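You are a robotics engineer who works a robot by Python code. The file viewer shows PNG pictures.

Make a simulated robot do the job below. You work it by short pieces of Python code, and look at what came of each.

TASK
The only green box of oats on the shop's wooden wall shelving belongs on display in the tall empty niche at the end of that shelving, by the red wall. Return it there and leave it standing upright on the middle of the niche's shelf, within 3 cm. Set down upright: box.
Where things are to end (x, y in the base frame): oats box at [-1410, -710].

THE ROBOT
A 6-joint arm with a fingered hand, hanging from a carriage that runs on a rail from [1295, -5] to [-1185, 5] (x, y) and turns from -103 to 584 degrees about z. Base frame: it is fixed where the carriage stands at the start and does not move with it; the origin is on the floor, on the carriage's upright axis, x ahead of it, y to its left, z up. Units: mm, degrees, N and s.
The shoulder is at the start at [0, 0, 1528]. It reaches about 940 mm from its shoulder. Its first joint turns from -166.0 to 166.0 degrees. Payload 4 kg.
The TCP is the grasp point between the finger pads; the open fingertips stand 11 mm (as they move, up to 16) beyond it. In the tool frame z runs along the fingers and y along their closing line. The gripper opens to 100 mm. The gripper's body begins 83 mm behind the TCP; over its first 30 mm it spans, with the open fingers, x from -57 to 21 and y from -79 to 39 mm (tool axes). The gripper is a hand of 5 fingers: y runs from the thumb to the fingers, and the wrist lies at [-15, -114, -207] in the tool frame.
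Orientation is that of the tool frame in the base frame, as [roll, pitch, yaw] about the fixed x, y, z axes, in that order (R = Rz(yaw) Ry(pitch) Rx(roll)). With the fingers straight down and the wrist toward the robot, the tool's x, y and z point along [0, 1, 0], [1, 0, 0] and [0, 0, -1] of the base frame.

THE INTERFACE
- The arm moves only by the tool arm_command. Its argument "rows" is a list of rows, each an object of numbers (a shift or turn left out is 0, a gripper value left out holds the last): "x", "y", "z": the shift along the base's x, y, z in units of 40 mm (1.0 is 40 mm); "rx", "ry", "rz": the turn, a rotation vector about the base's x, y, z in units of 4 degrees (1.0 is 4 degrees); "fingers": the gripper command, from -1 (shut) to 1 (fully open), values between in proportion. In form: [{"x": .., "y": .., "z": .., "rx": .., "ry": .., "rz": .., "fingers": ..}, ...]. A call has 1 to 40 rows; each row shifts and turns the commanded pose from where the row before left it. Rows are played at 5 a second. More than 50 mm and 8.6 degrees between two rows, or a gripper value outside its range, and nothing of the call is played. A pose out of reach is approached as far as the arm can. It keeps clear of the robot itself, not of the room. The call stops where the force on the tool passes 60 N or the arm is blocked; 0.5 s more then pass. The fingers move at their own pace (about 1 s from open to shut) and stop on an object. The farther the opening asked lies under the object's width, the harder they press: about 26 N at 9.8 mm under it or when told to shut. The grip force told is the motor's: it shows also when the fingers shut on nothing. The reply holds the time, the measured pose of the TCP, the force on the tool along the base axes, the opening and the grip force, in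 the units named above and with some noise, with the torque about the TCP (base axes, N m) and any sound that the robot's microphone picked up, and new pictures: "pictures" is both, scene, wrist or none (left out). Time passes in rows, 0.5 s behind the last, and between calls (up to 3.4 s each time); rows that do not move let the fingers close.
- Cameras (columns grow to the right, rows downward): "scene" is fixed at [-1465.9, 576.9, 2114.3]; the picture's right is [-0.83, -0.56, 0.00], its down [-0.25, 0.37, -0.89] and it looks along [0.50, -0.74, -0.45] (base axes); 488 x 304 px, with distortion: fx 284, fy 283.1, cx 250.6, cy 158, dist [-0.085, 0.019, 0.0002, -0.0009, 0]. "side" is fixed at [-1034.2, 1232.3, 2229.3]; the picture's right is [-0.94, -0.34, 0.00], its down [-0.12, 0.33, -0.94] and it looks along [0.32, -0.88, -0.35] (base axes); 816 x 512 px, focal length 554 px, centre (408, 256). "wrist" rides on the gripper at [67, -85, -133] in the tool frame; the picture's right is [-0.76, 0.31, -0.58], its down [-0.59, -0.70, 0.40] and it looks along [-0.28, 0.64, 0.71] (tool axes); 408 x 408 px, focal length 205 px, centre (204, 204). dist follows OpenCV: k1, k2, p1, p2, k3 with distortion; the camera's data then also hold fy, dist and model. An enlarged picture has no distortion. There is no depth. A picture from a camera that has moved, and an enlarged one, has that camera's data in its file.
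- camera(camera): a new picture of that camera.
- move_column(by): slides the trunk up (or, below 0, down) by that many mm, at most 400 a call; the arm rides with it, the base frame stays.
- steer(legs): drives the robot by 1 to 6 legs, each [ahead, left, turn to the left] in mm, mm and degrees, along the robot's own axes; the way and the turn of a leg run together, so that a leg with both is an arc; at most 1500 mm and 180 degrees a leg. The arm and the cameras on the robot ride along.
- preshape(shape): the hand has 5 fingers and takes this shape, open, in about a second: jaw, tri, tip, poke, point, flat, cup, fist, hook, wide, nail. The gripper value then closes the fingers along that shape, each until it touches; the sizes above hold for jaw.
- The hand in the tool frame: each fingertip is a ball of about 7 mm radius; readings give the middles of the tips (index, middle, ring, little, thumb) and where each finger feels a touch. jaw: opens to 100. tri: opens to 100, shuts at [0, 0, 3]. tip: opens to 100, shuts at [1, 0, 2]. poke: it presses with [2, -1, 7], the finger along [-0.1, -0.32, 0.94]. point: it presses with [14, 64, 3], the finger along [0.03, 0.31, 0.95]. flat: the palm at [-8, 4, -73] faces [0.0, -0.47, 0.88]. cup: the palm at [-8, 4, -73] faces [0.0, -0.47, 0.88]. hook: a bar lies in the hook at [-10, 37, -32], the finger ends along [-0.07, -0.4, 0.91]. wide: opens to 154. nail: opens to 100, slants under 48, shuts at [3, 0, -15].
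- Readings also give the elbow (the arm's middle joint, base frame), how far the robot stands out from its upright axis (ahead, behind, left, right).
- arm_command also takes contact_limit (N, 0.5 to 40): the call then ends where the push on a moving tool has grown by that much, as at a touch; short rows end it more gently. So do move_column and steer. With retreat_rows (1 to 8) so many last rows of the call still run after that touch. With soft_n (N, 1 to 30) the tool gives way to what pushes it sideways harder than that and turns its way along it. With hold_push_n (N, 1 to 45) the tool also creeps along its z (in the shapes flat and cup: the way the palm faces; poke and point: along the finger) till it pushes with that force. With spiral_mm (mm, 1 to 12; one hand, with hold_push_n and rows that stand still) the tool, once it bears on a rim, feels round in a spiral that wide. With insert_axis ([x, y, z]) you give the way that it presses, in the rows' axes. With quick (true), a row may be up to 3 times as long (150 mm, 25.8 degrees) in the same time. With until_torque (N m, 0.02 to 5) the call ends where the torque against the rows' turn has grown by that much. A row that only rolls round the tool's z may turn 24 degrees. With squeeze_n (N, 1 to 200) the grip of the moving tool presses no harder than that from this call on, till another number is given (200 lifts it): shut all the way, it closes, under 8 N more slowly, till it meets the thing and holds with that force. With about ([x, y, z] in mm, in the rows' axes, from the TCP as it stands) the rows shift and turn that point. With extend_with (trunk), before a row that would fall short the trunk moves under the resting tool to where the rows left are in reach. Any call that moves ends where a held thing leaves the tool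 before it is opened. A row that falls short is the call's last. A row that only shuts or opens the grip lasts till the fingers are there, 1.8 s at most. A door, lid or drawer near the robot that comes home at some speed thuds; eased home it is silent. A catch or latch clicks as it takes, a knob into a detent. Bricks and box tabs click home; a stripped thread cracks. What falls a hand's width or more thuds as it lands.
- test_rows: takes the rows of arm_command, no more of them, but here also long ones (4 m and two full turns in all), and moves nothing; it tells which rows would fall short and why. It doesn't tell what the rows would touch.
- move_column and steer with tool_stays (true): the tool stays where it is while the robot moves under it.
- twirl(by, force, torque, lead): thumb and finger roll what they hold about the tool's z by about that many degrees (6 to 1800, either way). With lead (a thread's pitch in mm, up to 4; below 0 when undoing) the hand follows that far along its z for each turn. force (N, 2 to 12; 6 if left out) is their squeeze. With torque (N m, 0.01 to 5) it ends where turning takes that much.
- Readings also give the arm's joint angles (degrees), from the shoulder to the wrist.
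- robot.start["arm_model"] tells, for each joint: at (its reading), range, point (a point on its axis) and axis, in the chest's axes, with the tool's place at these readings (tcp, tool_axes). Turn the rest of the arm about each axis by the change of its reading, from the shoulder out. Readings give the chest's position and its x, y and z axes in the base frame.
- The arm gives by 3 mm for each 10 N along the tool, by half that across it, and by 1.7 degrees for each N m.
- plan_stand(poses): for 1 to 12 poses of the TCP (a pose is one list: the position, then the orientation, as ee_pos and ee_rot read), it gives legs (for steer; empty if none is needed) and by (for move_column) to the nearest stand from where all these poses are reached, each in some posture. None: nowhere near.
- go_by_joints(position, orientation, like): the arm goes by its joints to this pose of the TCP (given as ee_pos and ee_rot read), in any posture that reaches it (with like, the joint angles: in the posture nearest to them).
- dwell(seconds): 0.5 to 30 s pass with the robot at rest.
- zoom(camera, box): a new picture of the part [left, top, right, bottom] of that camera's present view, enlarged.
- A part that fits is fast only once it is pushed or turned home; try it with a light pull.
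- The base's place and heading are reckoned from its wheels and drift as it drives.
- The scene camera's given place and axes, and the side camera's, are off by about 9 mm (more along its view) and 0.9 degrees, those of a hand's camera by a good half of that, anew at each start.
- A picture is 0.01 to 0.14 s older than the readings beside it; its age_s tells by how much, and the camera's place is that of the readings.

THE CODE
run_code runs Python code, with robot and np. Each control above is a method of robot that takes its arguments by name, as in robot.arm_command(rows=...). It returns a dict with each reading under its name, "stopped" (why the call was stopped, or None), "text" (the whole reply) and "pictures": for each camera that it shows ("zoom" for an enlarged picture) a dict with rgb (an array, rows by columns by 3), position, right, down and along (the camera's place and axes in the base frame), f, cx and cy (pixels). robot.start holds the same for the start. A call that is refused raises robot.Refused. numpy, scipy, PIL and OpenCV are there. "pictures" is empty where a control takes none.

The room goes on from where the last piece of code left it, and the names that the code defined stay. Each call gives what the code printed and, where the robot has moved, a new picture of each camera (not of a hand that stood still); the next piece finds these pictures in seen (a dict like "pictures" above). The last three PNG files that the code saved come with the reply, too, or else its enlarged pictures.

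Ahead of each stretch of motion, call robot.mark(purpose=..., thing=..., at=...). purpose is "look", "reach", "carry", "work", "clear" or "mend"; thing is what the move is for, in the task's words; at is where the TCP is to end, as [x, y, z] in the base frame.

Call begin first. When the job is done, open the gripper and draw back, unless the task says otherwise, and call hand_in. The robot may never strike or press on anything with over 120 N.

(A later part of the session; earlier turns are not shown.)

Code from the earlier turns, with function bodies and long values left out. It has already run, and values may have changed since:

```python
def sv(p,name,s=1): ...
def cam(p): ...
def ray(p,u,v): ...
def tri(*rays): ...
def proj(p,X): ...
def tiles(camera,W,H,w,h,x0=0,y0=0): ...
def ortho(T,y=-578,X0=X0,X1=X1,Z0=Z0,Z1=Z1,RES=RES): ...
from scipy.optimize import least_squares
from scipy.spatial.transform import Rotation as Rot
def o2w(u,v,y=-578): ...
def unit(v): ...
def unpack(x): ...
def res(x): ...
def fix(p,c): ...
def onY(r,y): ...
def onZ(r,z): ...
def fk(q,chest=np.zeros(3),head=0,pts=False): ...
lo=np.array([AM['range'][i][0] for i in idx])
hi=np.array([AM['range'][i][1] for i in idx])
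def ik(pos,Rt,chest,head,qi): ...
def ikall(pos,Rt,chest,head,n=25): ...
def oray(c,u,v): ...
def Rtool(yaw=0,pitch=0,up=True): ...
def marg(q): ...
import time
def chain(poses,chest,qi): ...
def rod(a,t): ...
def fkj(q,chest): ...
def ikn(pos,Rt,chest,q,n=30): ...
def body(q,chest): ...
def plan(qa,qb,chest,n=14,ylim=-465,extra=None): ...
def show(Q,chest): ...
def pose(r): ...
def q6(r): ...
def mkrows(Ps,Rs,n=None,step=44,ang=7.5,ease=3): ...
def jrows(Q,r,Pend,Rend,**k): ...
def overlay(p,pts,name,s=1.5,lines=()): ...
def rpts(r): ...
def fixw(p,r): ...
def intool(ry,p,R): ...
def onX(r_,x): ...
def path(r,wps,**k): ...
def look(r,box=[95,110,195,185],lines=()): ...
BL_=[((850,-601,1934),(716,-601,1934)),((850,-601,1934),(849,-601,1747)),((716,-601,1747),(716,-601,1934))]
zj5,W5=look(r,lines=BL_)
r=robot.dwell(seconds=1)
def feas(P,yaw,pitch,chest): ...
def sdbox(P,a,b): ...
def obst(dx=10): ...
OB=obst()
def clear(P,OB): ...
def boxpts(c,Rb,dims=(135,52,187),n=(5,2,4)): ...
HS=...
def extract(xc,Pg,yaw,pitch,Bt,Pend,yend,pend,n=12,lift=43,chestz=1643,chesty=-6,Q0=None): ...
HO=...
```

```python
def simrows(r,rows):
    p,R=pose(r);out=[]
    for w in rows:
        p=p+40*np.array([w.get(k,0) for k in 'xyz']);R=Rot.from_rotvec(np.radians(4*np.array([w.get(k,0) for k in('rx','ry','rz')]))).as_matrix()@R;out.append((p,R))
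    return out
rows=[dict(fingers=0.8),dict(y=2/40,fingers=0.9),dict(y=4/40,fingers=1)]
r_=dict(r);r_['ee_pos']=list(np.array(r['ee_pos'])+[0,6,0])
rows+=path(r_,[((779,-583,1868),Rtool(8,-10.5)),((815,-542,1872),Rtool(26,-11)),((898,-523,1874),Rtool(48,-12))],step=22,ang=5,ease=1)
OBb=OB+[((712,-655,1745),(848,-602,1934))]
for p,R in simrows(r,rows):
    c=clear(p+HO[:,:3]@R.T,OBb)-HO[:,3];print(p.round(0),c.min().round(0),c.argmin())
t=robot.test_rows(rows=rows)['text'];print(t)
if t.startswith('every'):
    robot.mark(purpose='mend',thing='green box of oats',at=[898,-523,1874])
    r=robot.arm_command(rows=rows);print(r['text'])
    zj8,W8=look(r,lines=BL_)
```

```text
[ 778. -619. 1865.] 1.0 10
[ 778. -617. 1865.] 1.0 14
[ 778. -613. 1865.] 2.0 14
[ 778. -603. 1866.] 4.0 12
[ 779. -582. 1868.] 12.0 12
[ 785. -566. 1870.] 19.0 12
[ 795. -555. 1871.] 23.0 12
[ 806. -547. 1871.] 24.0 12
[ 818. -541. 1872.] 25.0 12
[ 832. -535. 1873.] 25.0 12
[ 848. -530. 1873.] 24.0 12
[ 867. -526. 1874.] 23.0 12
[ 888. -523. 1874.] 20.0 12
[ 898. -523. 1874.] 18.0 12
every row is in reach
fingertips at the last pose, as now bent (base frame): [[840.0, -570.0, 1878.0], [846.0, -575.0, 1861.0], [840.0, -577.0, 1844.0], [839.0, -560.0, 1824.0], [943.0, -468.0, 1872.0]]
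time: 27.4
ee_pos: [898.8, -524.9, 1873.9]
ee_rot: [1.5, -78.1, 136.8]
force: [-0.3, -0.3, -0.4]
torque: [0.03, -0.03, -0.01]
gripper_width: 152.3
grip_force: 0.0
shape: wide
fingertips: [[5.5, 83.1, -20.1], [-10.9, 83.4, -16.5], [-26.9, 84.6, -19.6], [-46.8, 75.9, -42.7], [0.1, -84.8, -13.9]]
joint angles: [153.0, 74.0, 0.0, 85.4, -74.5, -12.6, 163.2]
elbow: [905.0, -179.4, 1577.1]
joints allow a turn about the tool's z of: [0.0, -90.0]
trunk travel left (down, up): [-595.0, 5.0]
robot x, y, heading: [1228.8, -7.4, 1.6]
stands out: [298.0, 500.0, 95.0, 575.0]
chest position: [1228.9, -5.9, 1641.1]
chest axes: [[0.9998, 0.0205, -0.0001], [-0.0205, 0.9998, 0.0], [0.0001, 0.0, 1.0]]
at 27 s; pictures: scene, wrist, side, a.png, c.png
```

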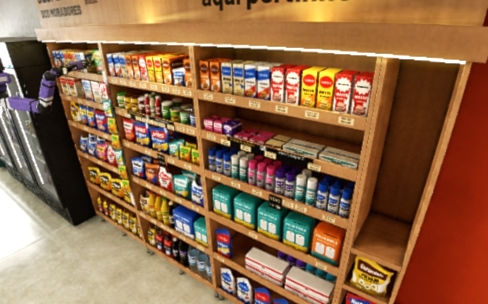

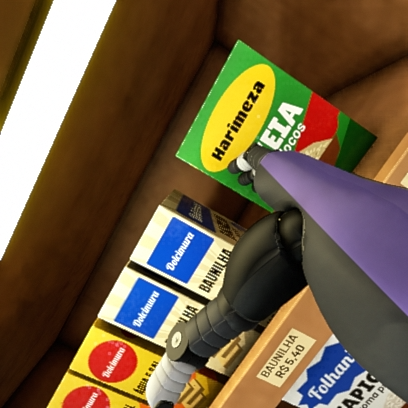

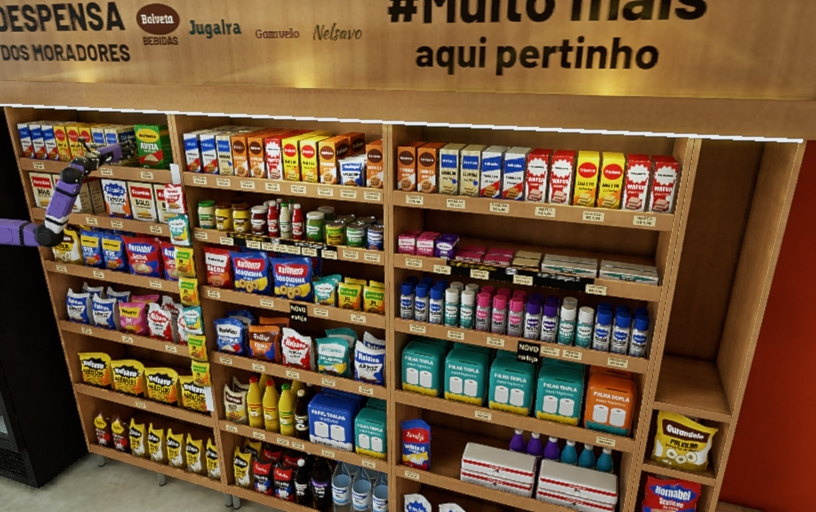

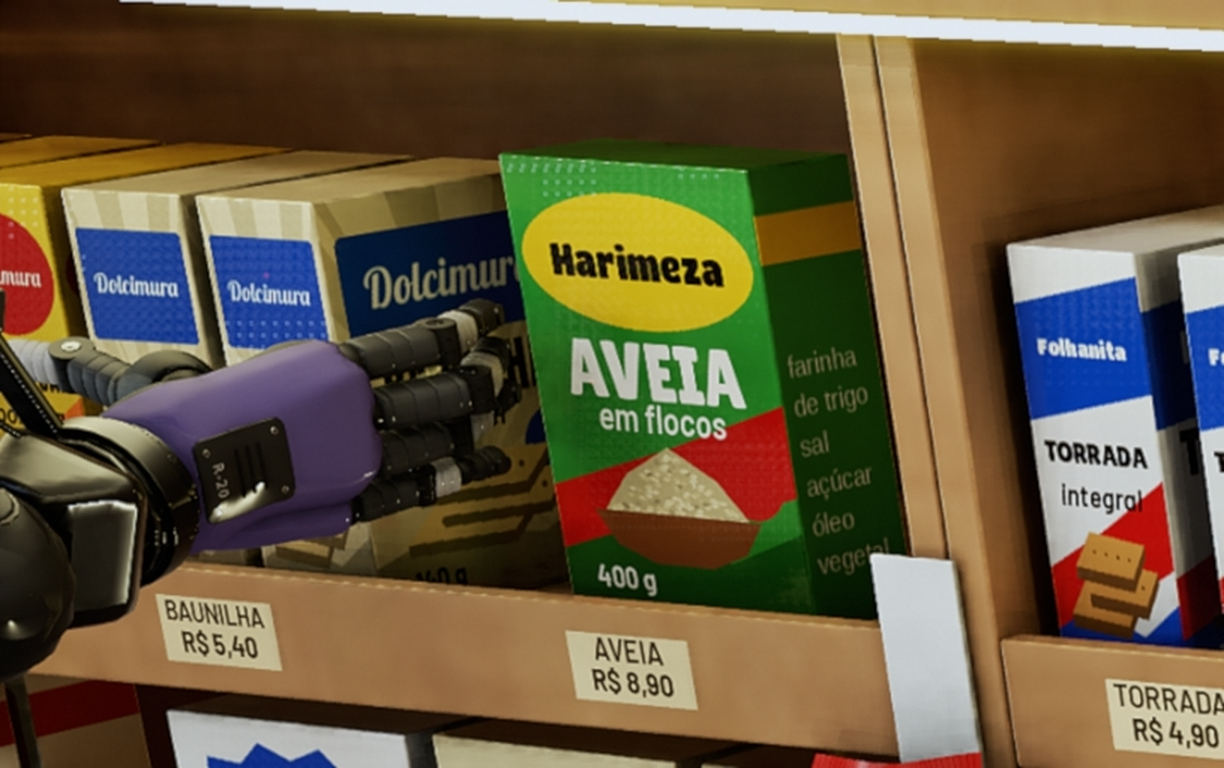

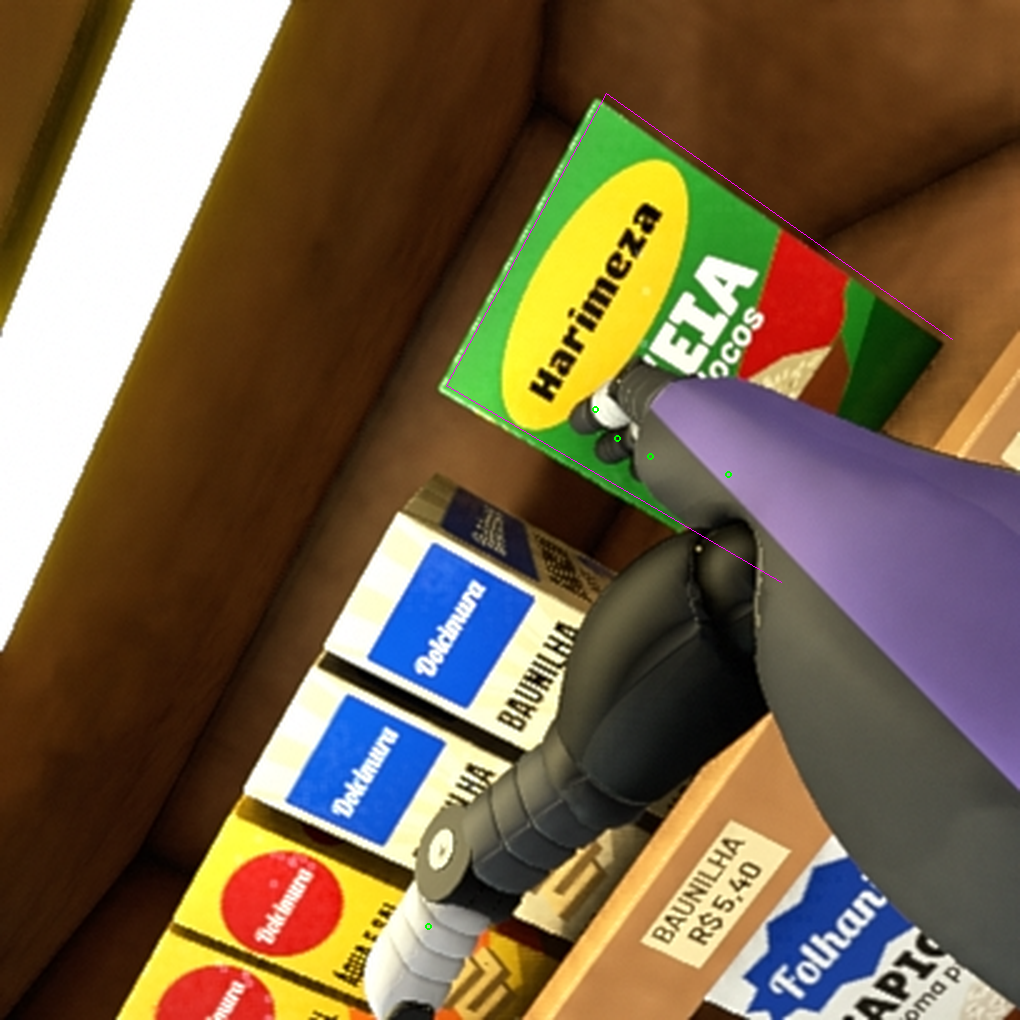

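```python
print([onZ(ray(zj8,u/1.5,v/1.5),1929.8) for u,v in((499,154),(746,170),(846,154))])
print([onZ(ray(zj5,u/1.5,v/1.5),1929.8) for u,v in((494,158),(754,171),(848,156))])
robot.mark(purpose='reach',thing='green box of oats',at=[745,-635,1874])
r=robot.steer(legs=[[-160,0,0]]);print(r['text'])
zj9=fix(robot.zoom(camera='side',box=[95,110,195,185])['pictures']['zoom'],0)
zk9=fix(robot.zoom(camera='scene',box=[62,38,122,88])['pictures']['zoom'],1)
W9=fixw(robot.zoom(camera='wrist',box=[0,0,408,408])['pictures']['zoom'],r)
overlay(zj9,rpts(r),'a.png',1.5);overlay(zk9,rpts(r),'b.png',2.5);overlay(W9,rpts(r)[5:10],'c.png',2.5,BL_)
```

```text
[array([ 838.9, -613. , 1929.8]), array([ 707.2, -607.2, 1929.8]), array([ 704.8, -660.5, 1929.8])]
[array([ 831.2, -602.5, 1929.8]), array([ 702. , -605.9, 1929.8]), array([ 699.5, -655.7, 1929.8])]
time: 29.0
ee_pos: [742.2, -522.9, 1874.4]
ee_rot: [1.0, -78.2, 137.2]
force: [0.4, 0.3, -0.4]
torque: [-0.01, 0.0, -0.02]
gripper_width: 152.3
grip_force: 0.1
shape: wide
fingertips: [[5.5, 83.1, -20.1], [-10.9, 83.4, -16.5], [-26.9, 84.6, -19.6], [-46.8, 75.9, -42.7], [0.1, -84.8, -13.9]]
joint angles: [153.1, 74.0, 0.0, 85.4, -74.6, -12.5, 163.2]
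elbow: [747.3, -177.7, 1575.0]
trunk travel left (down, up): [-595.0, 5.0]
robot x, y, heading: [1076.2, -0.1, 1.3]
stands out: [298.0, 501.0, 95.0, 575.0]
chest position: [1072.8, -3.3, 1642.1]
chest axes: [[0.9998, 0.0205, 0.0], [-0.0205, 0.9998, 0.0], [0.0, 0.0, 1.0]]
at 29 s; pictures: scene, wrist, side, a.png, b.png, c.png
```

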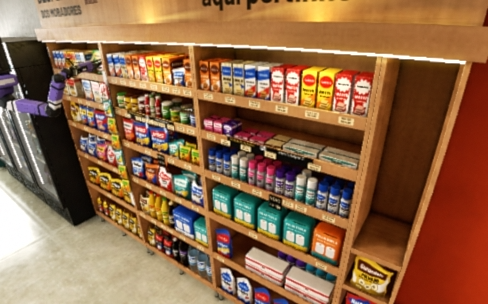

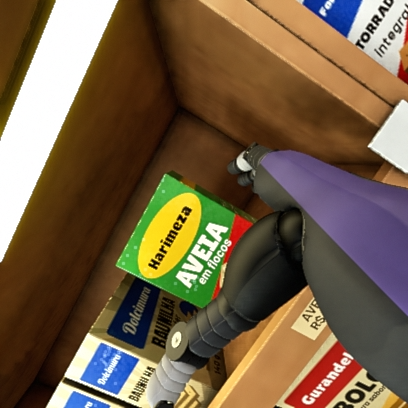

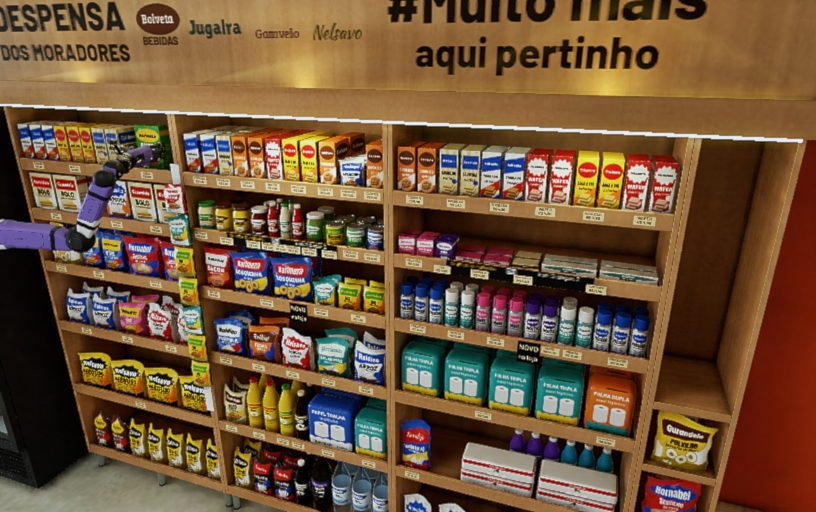

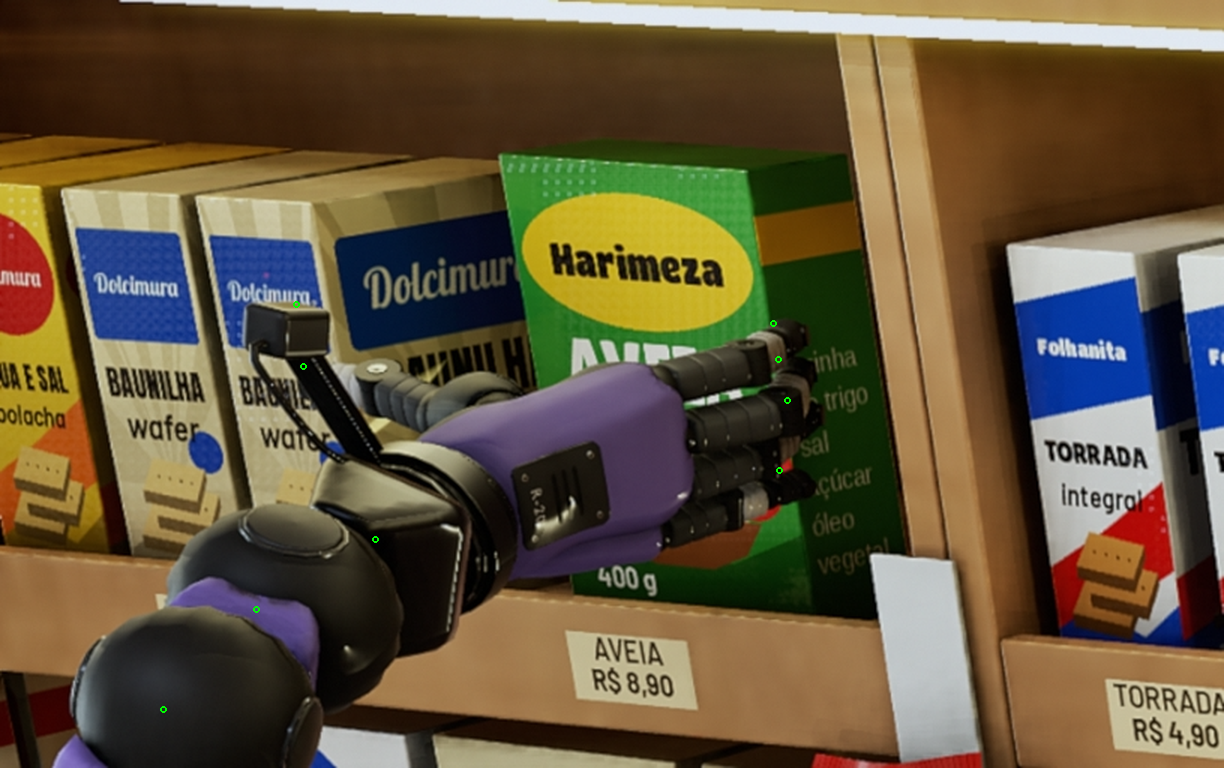

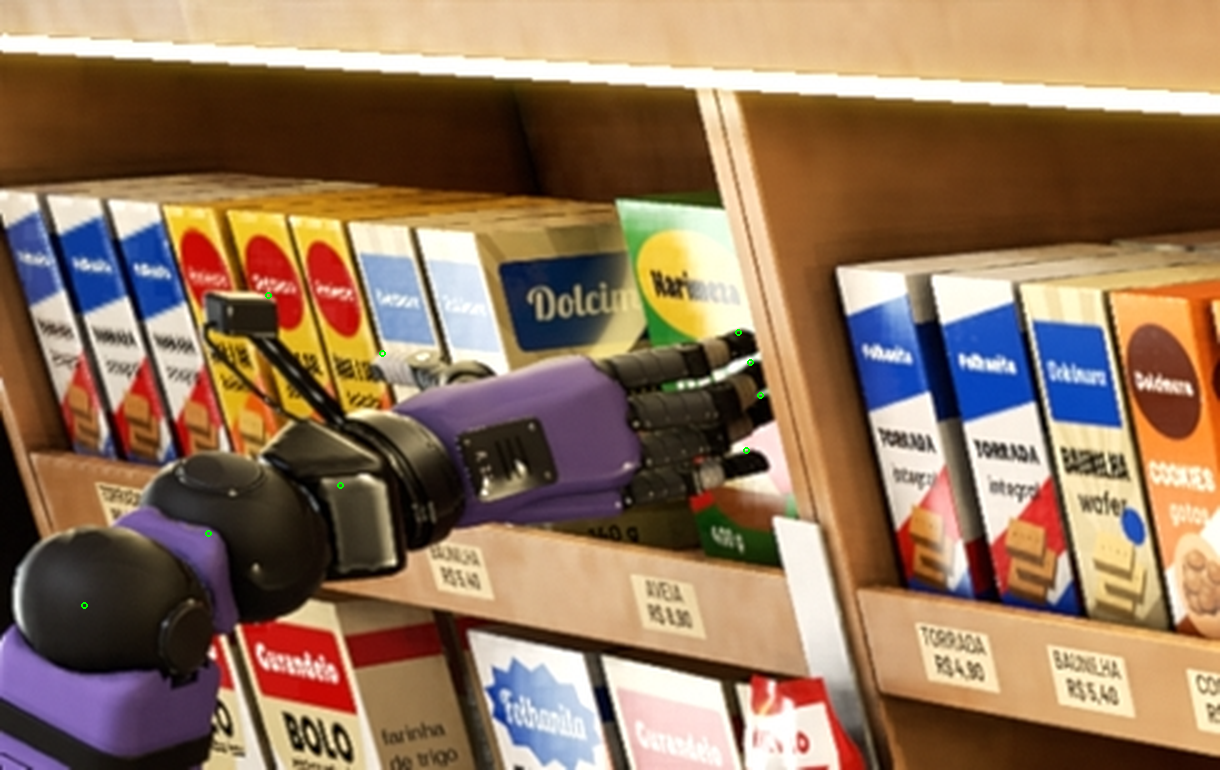

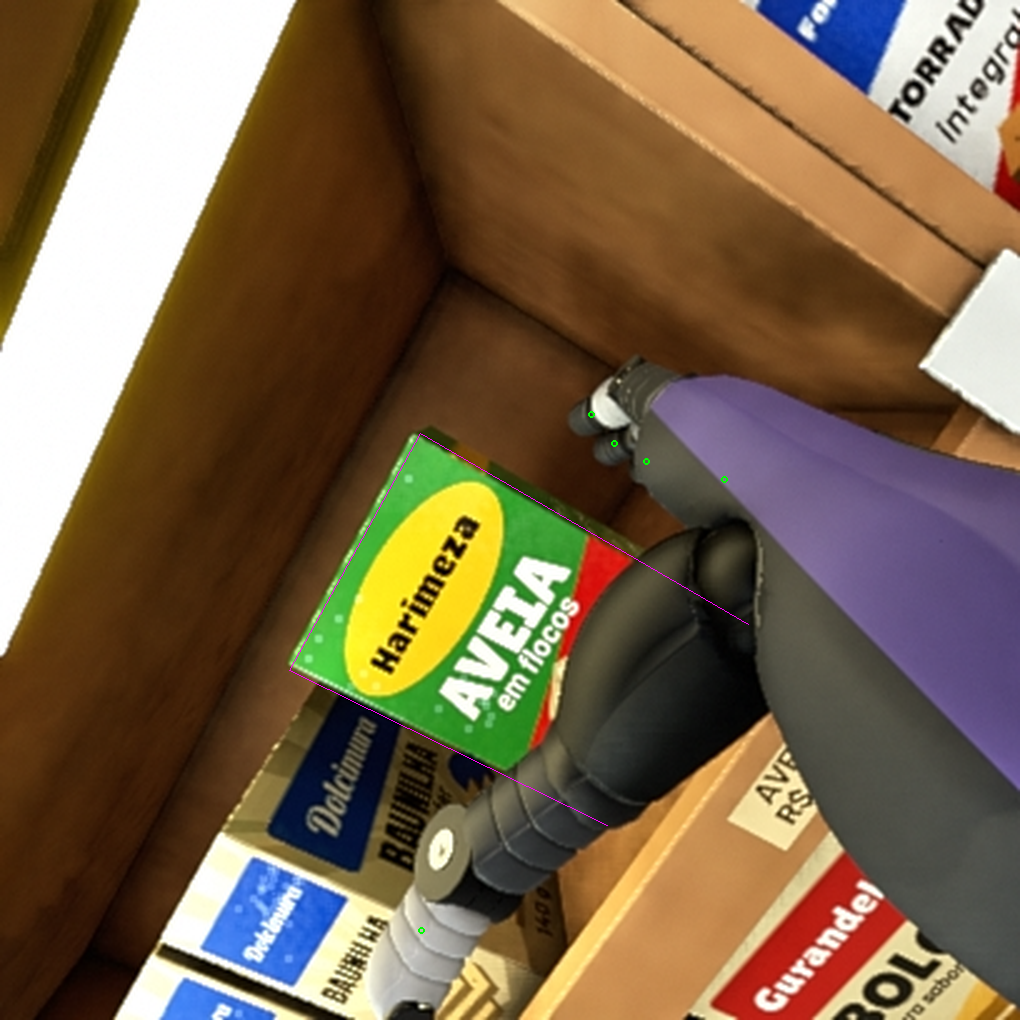

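```python
print('TR',tri(ray(W8,596/2.5,99/2.5),ray(W9,414/2.5,434/2.5)),'TL',tri(ray(W8,439/2.5,390/2.5),ray(W9,292/2.5,663/2.5)))
rows=path(r,[((748,-570,1874),Rtool(52,-12)),((752,-606,1873),Rtool(55,-12)),((763,-624,1872),Rtool(56,-12))],step=18,ang=3,ease=1)
OBb=OB+[((712,-656,1745),(848,-601,1934))]
for p,R in simrows(r,rows):
    c=clear(p+HO[:,:3]@R.T,OBb)-HO[:,3];print(p.round(0),c.min().round(0),c.argmin(),(clear(p+np.array(r['fingertips'])@R.T,OBb)-7).round(0))
t=robot.test_rows(rows=rows)['text'];print(t)
```

```text
TR (array([ 717.9, -604.6, 1937.1]), [0.2, 0.2]) TL (array([ 853.6, -612.7, 1936.3]), [0.5, 0.5])
[ 743. -532. 1874.] 22.0 12 [ 37.  30.  31.  45. 115.]
[ 745. -549. 1874.] 14.0 12 [ 29.  24.  24.  35. 107.]
[ 748. -566. 1874.] 11.0 12 [ 25.  20.  21.  30. 100.]
[ 749. -584. 1874.] 7.0 12 [22. 17. 17. 27. 86.]
[ 751. -601. 1873.] 5.0 12 [19. 14. 15. 24. 70.]
[ 758. -617. 1872.] 9.0 10 [19. 19. 20. 17. 55.]
[ 763. -624. 1872.] 6.0 16 [21. 23. 24. 15. 48.]
every row is in reach
fingertips at the last pose, as now bent (base frame): [[699.0, -681.0, 1873.0], [705.0, -686.0, 1857.0], [704.0, -686.0, 1841.0], [693.0, -669.0, 1817.0], [798.0, -546.0, 1868.0]]
at 29 s; pictures: scene, wrist, side
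```

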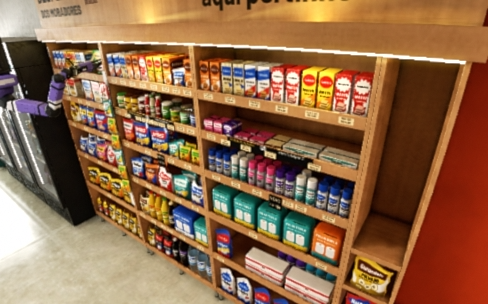

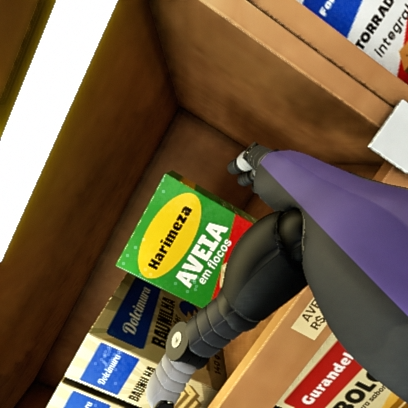

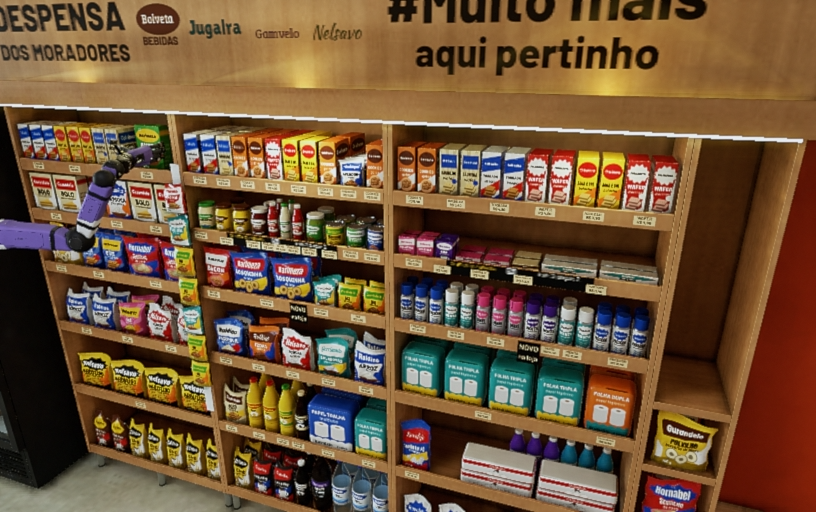

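```python
robot.mark(purpose='reach',thing='green box of oats',at=[763,-624,1872])
r=robot.arm_command(rows=rows);print(r['text'])
BL_=[((852,-612,1936),(718,-604,1936)),((852,-612,1936),(852,-612,1749)),((718,-604,1749),(718,-604,1936))]
zj10,W10=look(r,lines=BL_)
```

```text
time: 30.8
ee_pos: [763.0, -624.2, 1870.4]
ee_rot: [1.2, -78.0, 144.8]
force: [-0.4, -0.2, 0.8]
torque: [0.02, 0.01, 0.01]
gripper_width: 152.3
grip_force: 0.1
shape: wide
fingertips: [[5.5, 83.1, -20.1], [-10.9, 83.4, -16.5], [-26.9, 84.6, -19.6], [-46.8, 75.9, -42.7], [0.1, -84.8, -13.9]]
joint angles: [143.1, 81.4, 0.0, 58.9, -69.8, -8.4, 144.2]
elbow: [781.2, -232.1, 1622.5]
joints allow a turn about the tool's z of: [20.0, -60.0]
trunk travel left (down, up): [-595.0, 5.0]
robot x, y, heading: [1071.8, -0.2, 1.0]
stands out: [298.0, 514.0, 99.0, 686.0]
chest position: [1072.0, -4.8, 1641.4]
chest axes: [[0.9998, 0.0204, -0.0001], [-0.0204, 0.9998, 0.0], [0.0001, 0.0, 1.0]]
at 31 s; pictures: scene, wrist, side, a.png, c.png
```

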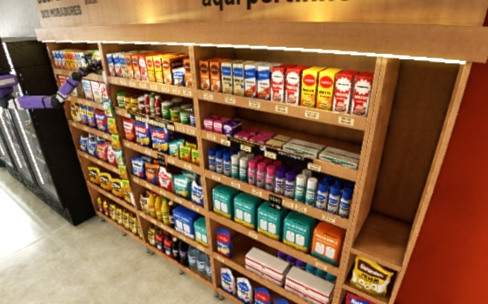

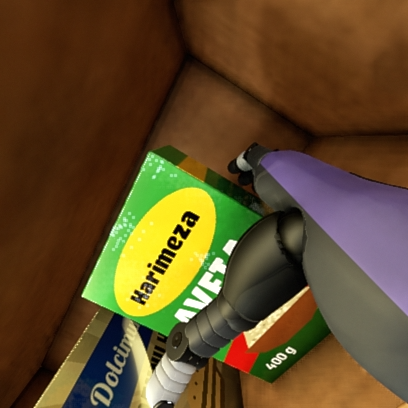

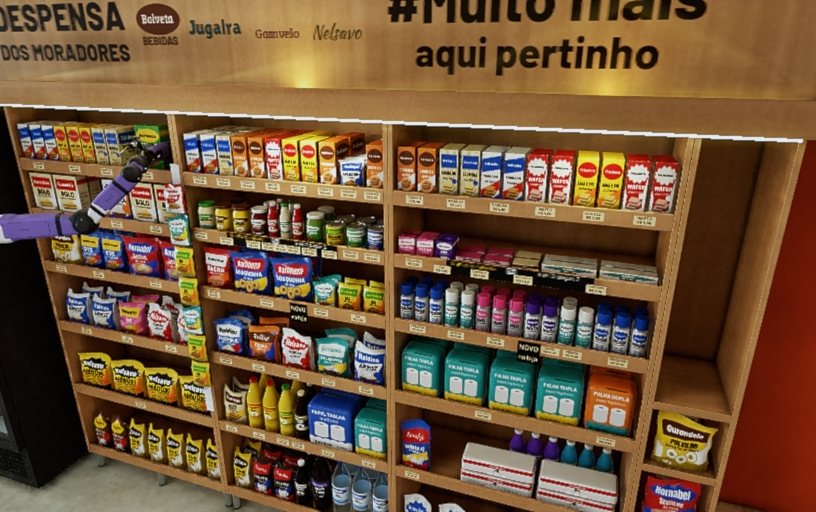

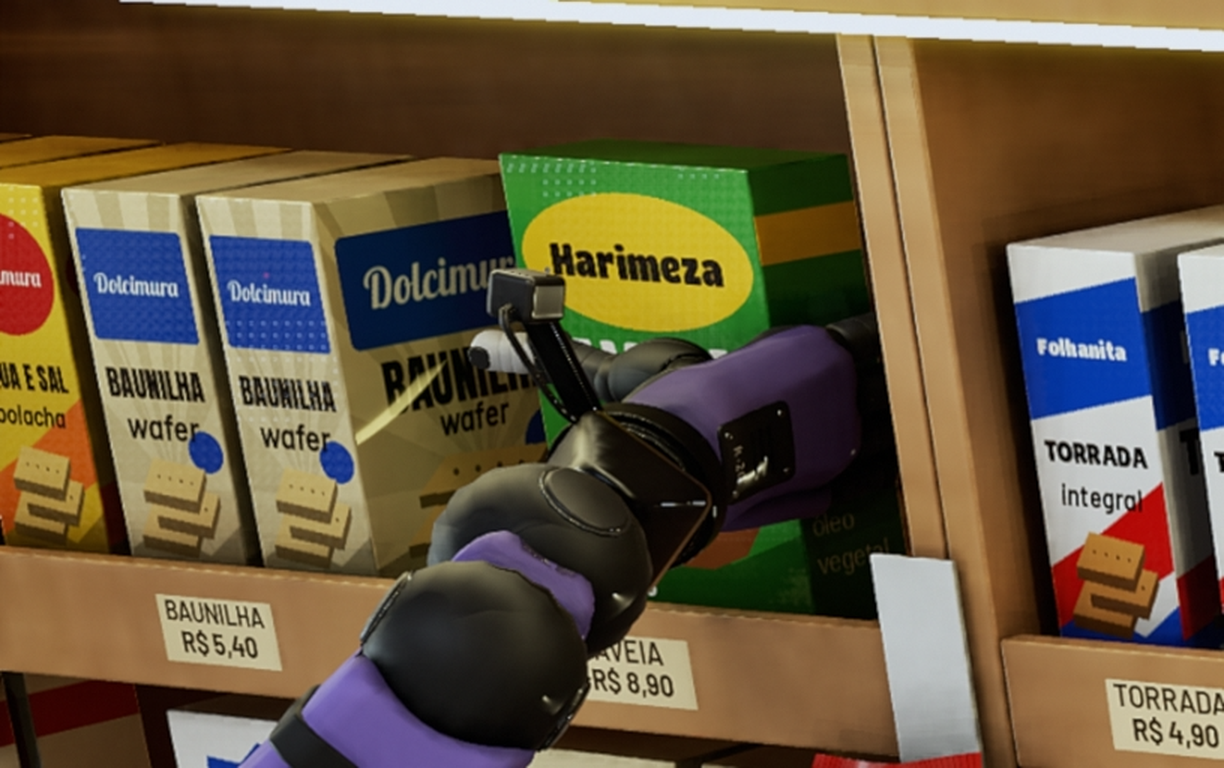

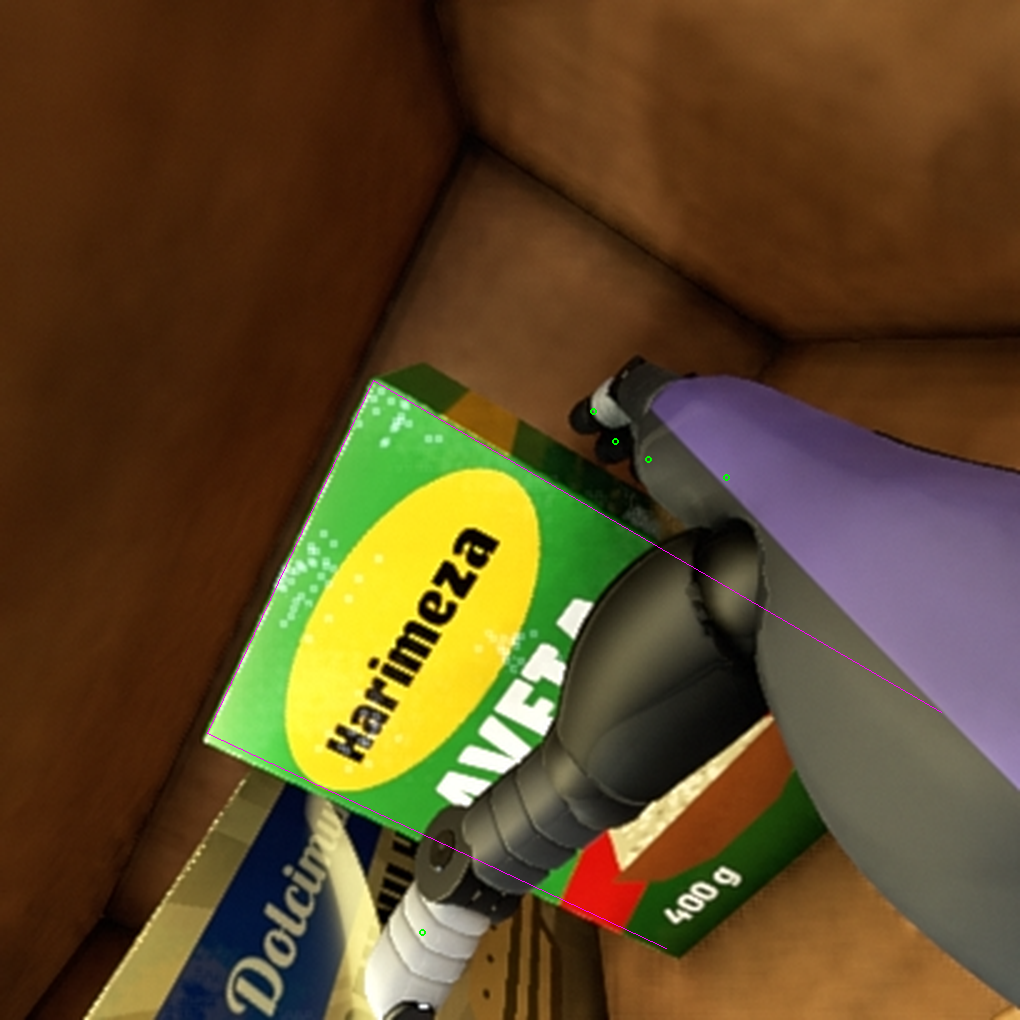

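```python
fv=lambda w: w/154*2-1
rows=[dict(x=1.5/40,y=-1.5/40,fingers=fv(130)),dict(x=1.5/40,y=-1.5/40,fingers=fv(112))]+[dict(fingers=fv(w)) for w in(100,90,80,70,60,50)]+[dict(fingers=-1),{}]
r=robot.arm_command(rows=rows,squeeze_n=26);print(r['text'])
zj11,W11=look(r,lines=BL_)
```

```text
time: 36.0
ee_pos: [765.4, -626.9, 1869.7]
ee_rot: [1.2, -78.0, 144.9]
force: [-0.2, 1.7, -0.3]
mean force: [-0.38, 0.52, 0.02]
torque: [0.07, -0.02, 0.06]
gripper_width: 56.3
grip_force: 26.2
shape: wide
fingertips: [[6.5, 37.2, 4.2], [-10.6, 33.2, 3.1], [-27.7, 34.3, 0.2], [-42.8, 54.1, -20.6], [-0.1, -32.0, 2.5]]
touch: [[7.7, 31.5, -12.9], [-10.6, 28.1, 2.4], -, -, [-0.4, -28.1, 3.8]]
joint angles: [142.8, 81.5, 0.0, 58.6, -69.7, -8.5, 144.0]
elbow: [779.9, -241.8, 1624.1]
joints allow a turn about the tool's z of: [30.0, -60.0]
trunk travel left (down, up): [-595.0, 5.0]
robot x, y, heading: [1071.8, -0.2, 1.0]
stands out: [298.0, 513.0, 99.0, 663.0]
chest position: [1072.0, -4.8, 1641.4]
chest axes: [[0.9998, 0.0204, -0.0001], [-0.0204, 0.9998, 0.0001], [0.0001, -0.0001, 1.0]]
at 36 s; pictures: scene, wrist, side, a.png, c.png
```

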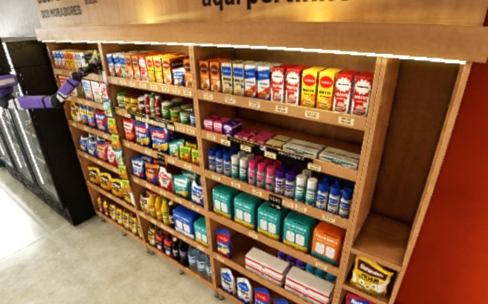

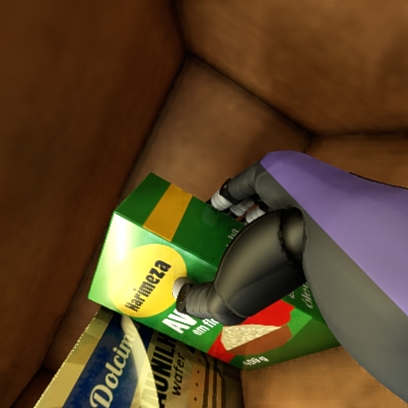

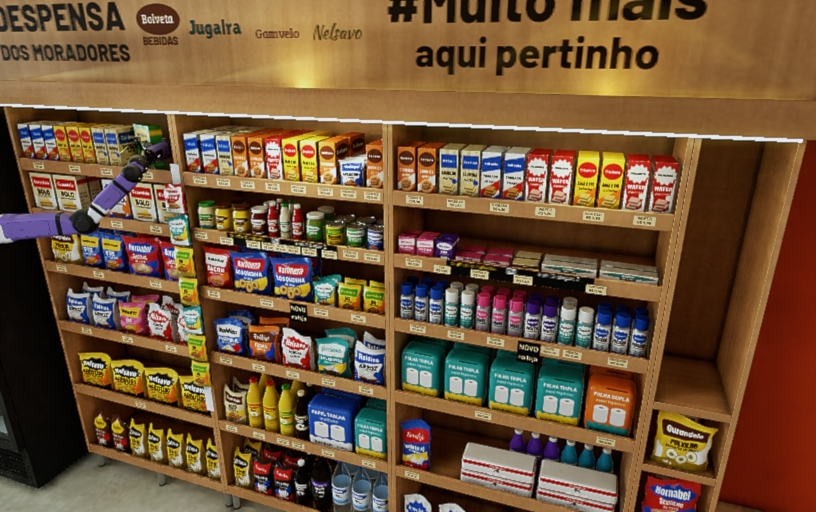

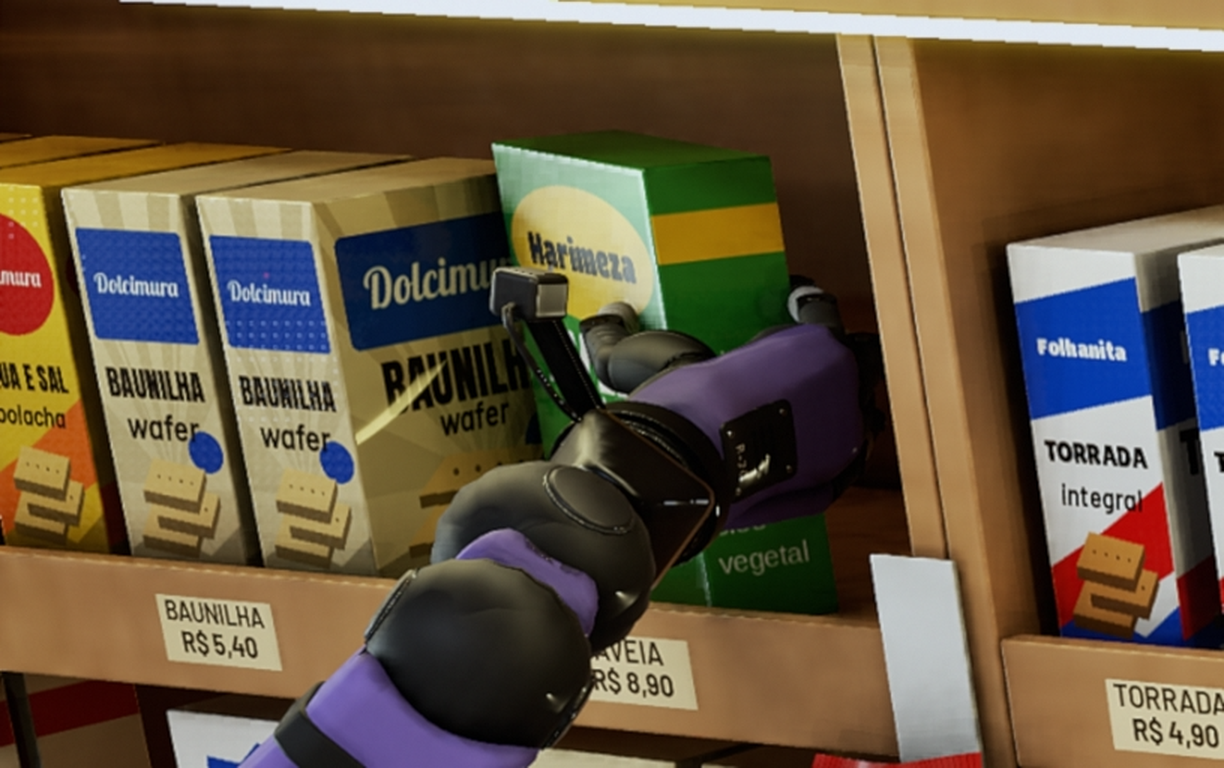

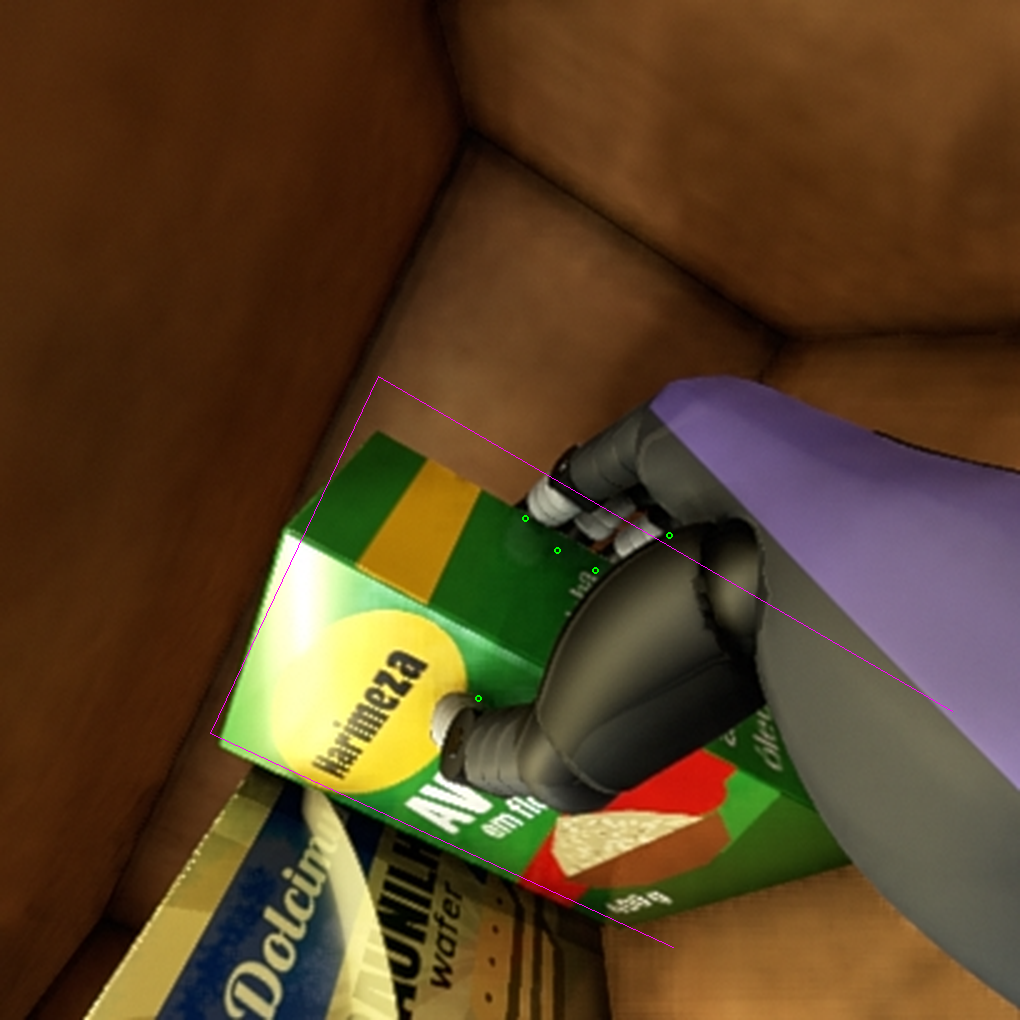

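```python
DIM=np.array([134,54,187.])
def corner(c,Rb,s): return c+Rb@(np.array(s)*DIM/2)
def fitbox(obs,c0,yaw0,off=(0,0,0),free_off=False,prior_tilt=None):
    # obs: (camera dict, scale, (u,v), corner signs, fixed camera?)
    def f(x):
        Rb=Rot.from_euler('xyz',x[3:6],degrees=True).as_matrix();o=[]
        for p,s,uv,sg,fx in obs:
            X=corner(x[:3],Rb,sg)+(x[6:9] if fx else 0);q,z=proj(p,X);o+=list((q-np.array(uv)/s)*z/p['f'])
        o+=list((x[6:9]-off)/(30 if free_off else 2.5))
        if prior_tilt: o+=list(x[3:5]/prior_tilt)
        return np.array(o)
    s=least_squares(f,np.r_[c0,0,0,yaw0,off]);print('fit',s.x.round(1),'res',np.abs(s.fun).max().round(1))
    return s.x[:3],Rot.from_euler('xyz',s.x[3:6],degrees=True).as_matrix(),s.x[6:9]
FLt,FRt,BRt,BLt,FLb,FRb,BRb=(1,1,1),(-1,1,1),(-1,-1,1),(1,-1,1),(1,1,-1),(-1,1,-1),(-1,-1,-1)
c,Rb,off=fitbox([(W10,2.5,(372,378),FRt,0),(W10,2.5,(204,740),FLt,0),(W10,2.5,(428,362),BRt,0),(W10,2.5,(680,958),FLb,0),(zj10,1.5,(499,154),FLt,1),(zj10,1.5,(746,170),FRt,1),(zj10,1.5,(846,154),BRt,1)],(785,-635,1842),-3,(-10,0,-5))
c,Rb,off=fitbox([(W11,2.5,(286,530),FRt,0),(W11,2.5,(220,744),FLt,0),(W11,2.5,(380,431),BRt,0),(zj11,1.5,(492,144),FLt,1),(zj11,1.5,(642,170),FRt,1),(zj11,1.5,(769,156),BRt,1),(zj11,1.5,(620,131),BLt,1)],(795,-645,1842),-25,off)
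p,R=pose(r)
print('centre in tool',R.T@(c-p));print(R.T@Rb)
for s in((-1,1,0.35),(-1,-1,0.35),(-1,1,-0.2),(-1,-1,-0.2)): print(s,corner(c,Rb,s),R.T@(corner(c,Rb,s)-p))
for P,yaw in(((790,-636),56),((790,-636),60),((790,-636),64)):
    Pp=np.array([*P,1870.]);Rg=Rtool(yaw-1.2,-12)
    print(P,yaw,ikn(Pp,Rg,(1072-13,-4.8+6,1641),[141,80,70,-65,-15,145]),(clear(Pp+HS[:,:3]@Rtool(yaw,-12).T,OB)-HS[:,3]).round(0))
```

```text
fit [ 780.9 -630.7 1841.2    0.2    0.4   -3.4  -12.4   -2.6   -4.6] res 1.1
fit [ 811.1 -637.6 1842.4    0.1    0.2  -21.4  -13.1   -3.4   -6.1] res 1.1
centre in tool [-35.75 -16.75  37.33]
[[-0.21  0.05  0.98]
 [-0.22 -0.98  0.01]
 [ 0.95 -0.21  0.21]]
(-1, 1, 0.35) [ 758.74 -588.13 1875.47] [ 11.41 -28.43 -25.34]
(-1, -1, 0.35) [ 739.01 -638.4  1875.36] [  8.65  24.29 -13.98]
(-1, 1, -0.2) [ 758.59 -587.96 1824.05] [-38.84 -28.71 -36.25]
(-1, -1, -0.2) [ 738.86 -638.22 1823.94] [-41.6   24.01 -24.89]
(790, -636) 56 (array([137.82,  78.24,  67.56, -67.43, -14.55, 148.04]), np.float64(0.02248515652605168), np.float64(90.19208646145741)) [ 63.  20.  72.  49.  25.  15.  82.  58.  61. 110.  71. 110.  85.  69.  66.]
(790, -636) 60 (array([138.34,  80.82,  60.71, -69.56,  -9.59, 145.35]), np.float64(5.0053652791285034e-05), np.float64(77.47286226644673)) [ 51.  17.  71.  49.  28.  15.  85.  58.  61. 110.  71. 108.  85.  71.  66.]
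(790, -636) 64 (array([138.74,  84.1 ,  52.22, -71.97,  -4.74, 141.5 ]), np.float64(9.010791281393031e-05), np.float64(62.07370920697352)) [ 37.  14.  71.  49.  32.  15.  89.  58.  61. 110.  71. 106.  85.  73.  67.]
at 36 s; pictures: none, as the robot has not moved
```

```python
rows=[dict(fingers=fv(78))]
mv=path(r,[((787,-632,1870),Rtool(61,-12))],step=9,ang=2.5,ease=1)
rows+=mv+[dict(fingers=fv(60)),dict(fingers=-1),{},{}]
t=robot.test_rows(rows=rows)['text'];print(len(rows),t)
if t.startswith('every'):
    robot.mark(purpose='reach',thing='green box of oats',at=[787,-632,1870])
    r=robot.arm_command(rows=rows,squeeze_n=26);print(r['text'])
    zj12,W12=look(r)
```

```text
9 every row is in reach
fingertips at the last pose, as now bent (base frame): [[772.0, -665.0, 1878.0], [776.0, -663.0, 1861.0], [776.0, -664.0, 1845.0], [751.0, -673.0, 1825.0], [805.0, -605.0, 1872.0]]
time: 40.2
ee_pos: [788.1, -631.1, 1869.9]
ee_rot: [-0.2, -77.8, 151.5]
force: [0.0, -0.7, 0.1]
mean force: [0.34, 0.53, 0.06]
torque: [-0.04, -0.05, 0.07]
gripper_width: 49.3
grip_force: 25.9
shape: wide
fingertips: [[6.2, 30.0, 3.9], [-11.6, 30.9, 2.8], [-27.2, 29.7, -0.2], [-42.8, 54.1, -20.6], [0.1, -34.3, 2.9]]
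touch: [[6.1, 25.4, 2.5], [-10.5, 25.3, 2.4], [-26.9, 25.3, 0.4], -, [-0.6, -28.7, 4.1]]
joint angles: [141.5, 83.4, 0.0, 53.8, -71.9, -4.9, 142.4]
elbow: [785.2, -243.1, 1636.4]
joints allow a turn about the tool's z of: [20.0, -60.0]
trunk travel left (down, up): [-595.0, 5.0]
robot x, y, heading: [1071.8, -0.2, 1.0]
stands out: [298.0, 512.0, 100.0, 672.0]
chest position: [1072.0, -4.8, 1641.4]
chest axes: [[0.9998, 0.0204, 0.0], [-0.0204, 0.9998, 0.0], [0.0, 0.0, 1.0]]
at 40 s; pictures: scene, wrist, side, a.png, c.png
```

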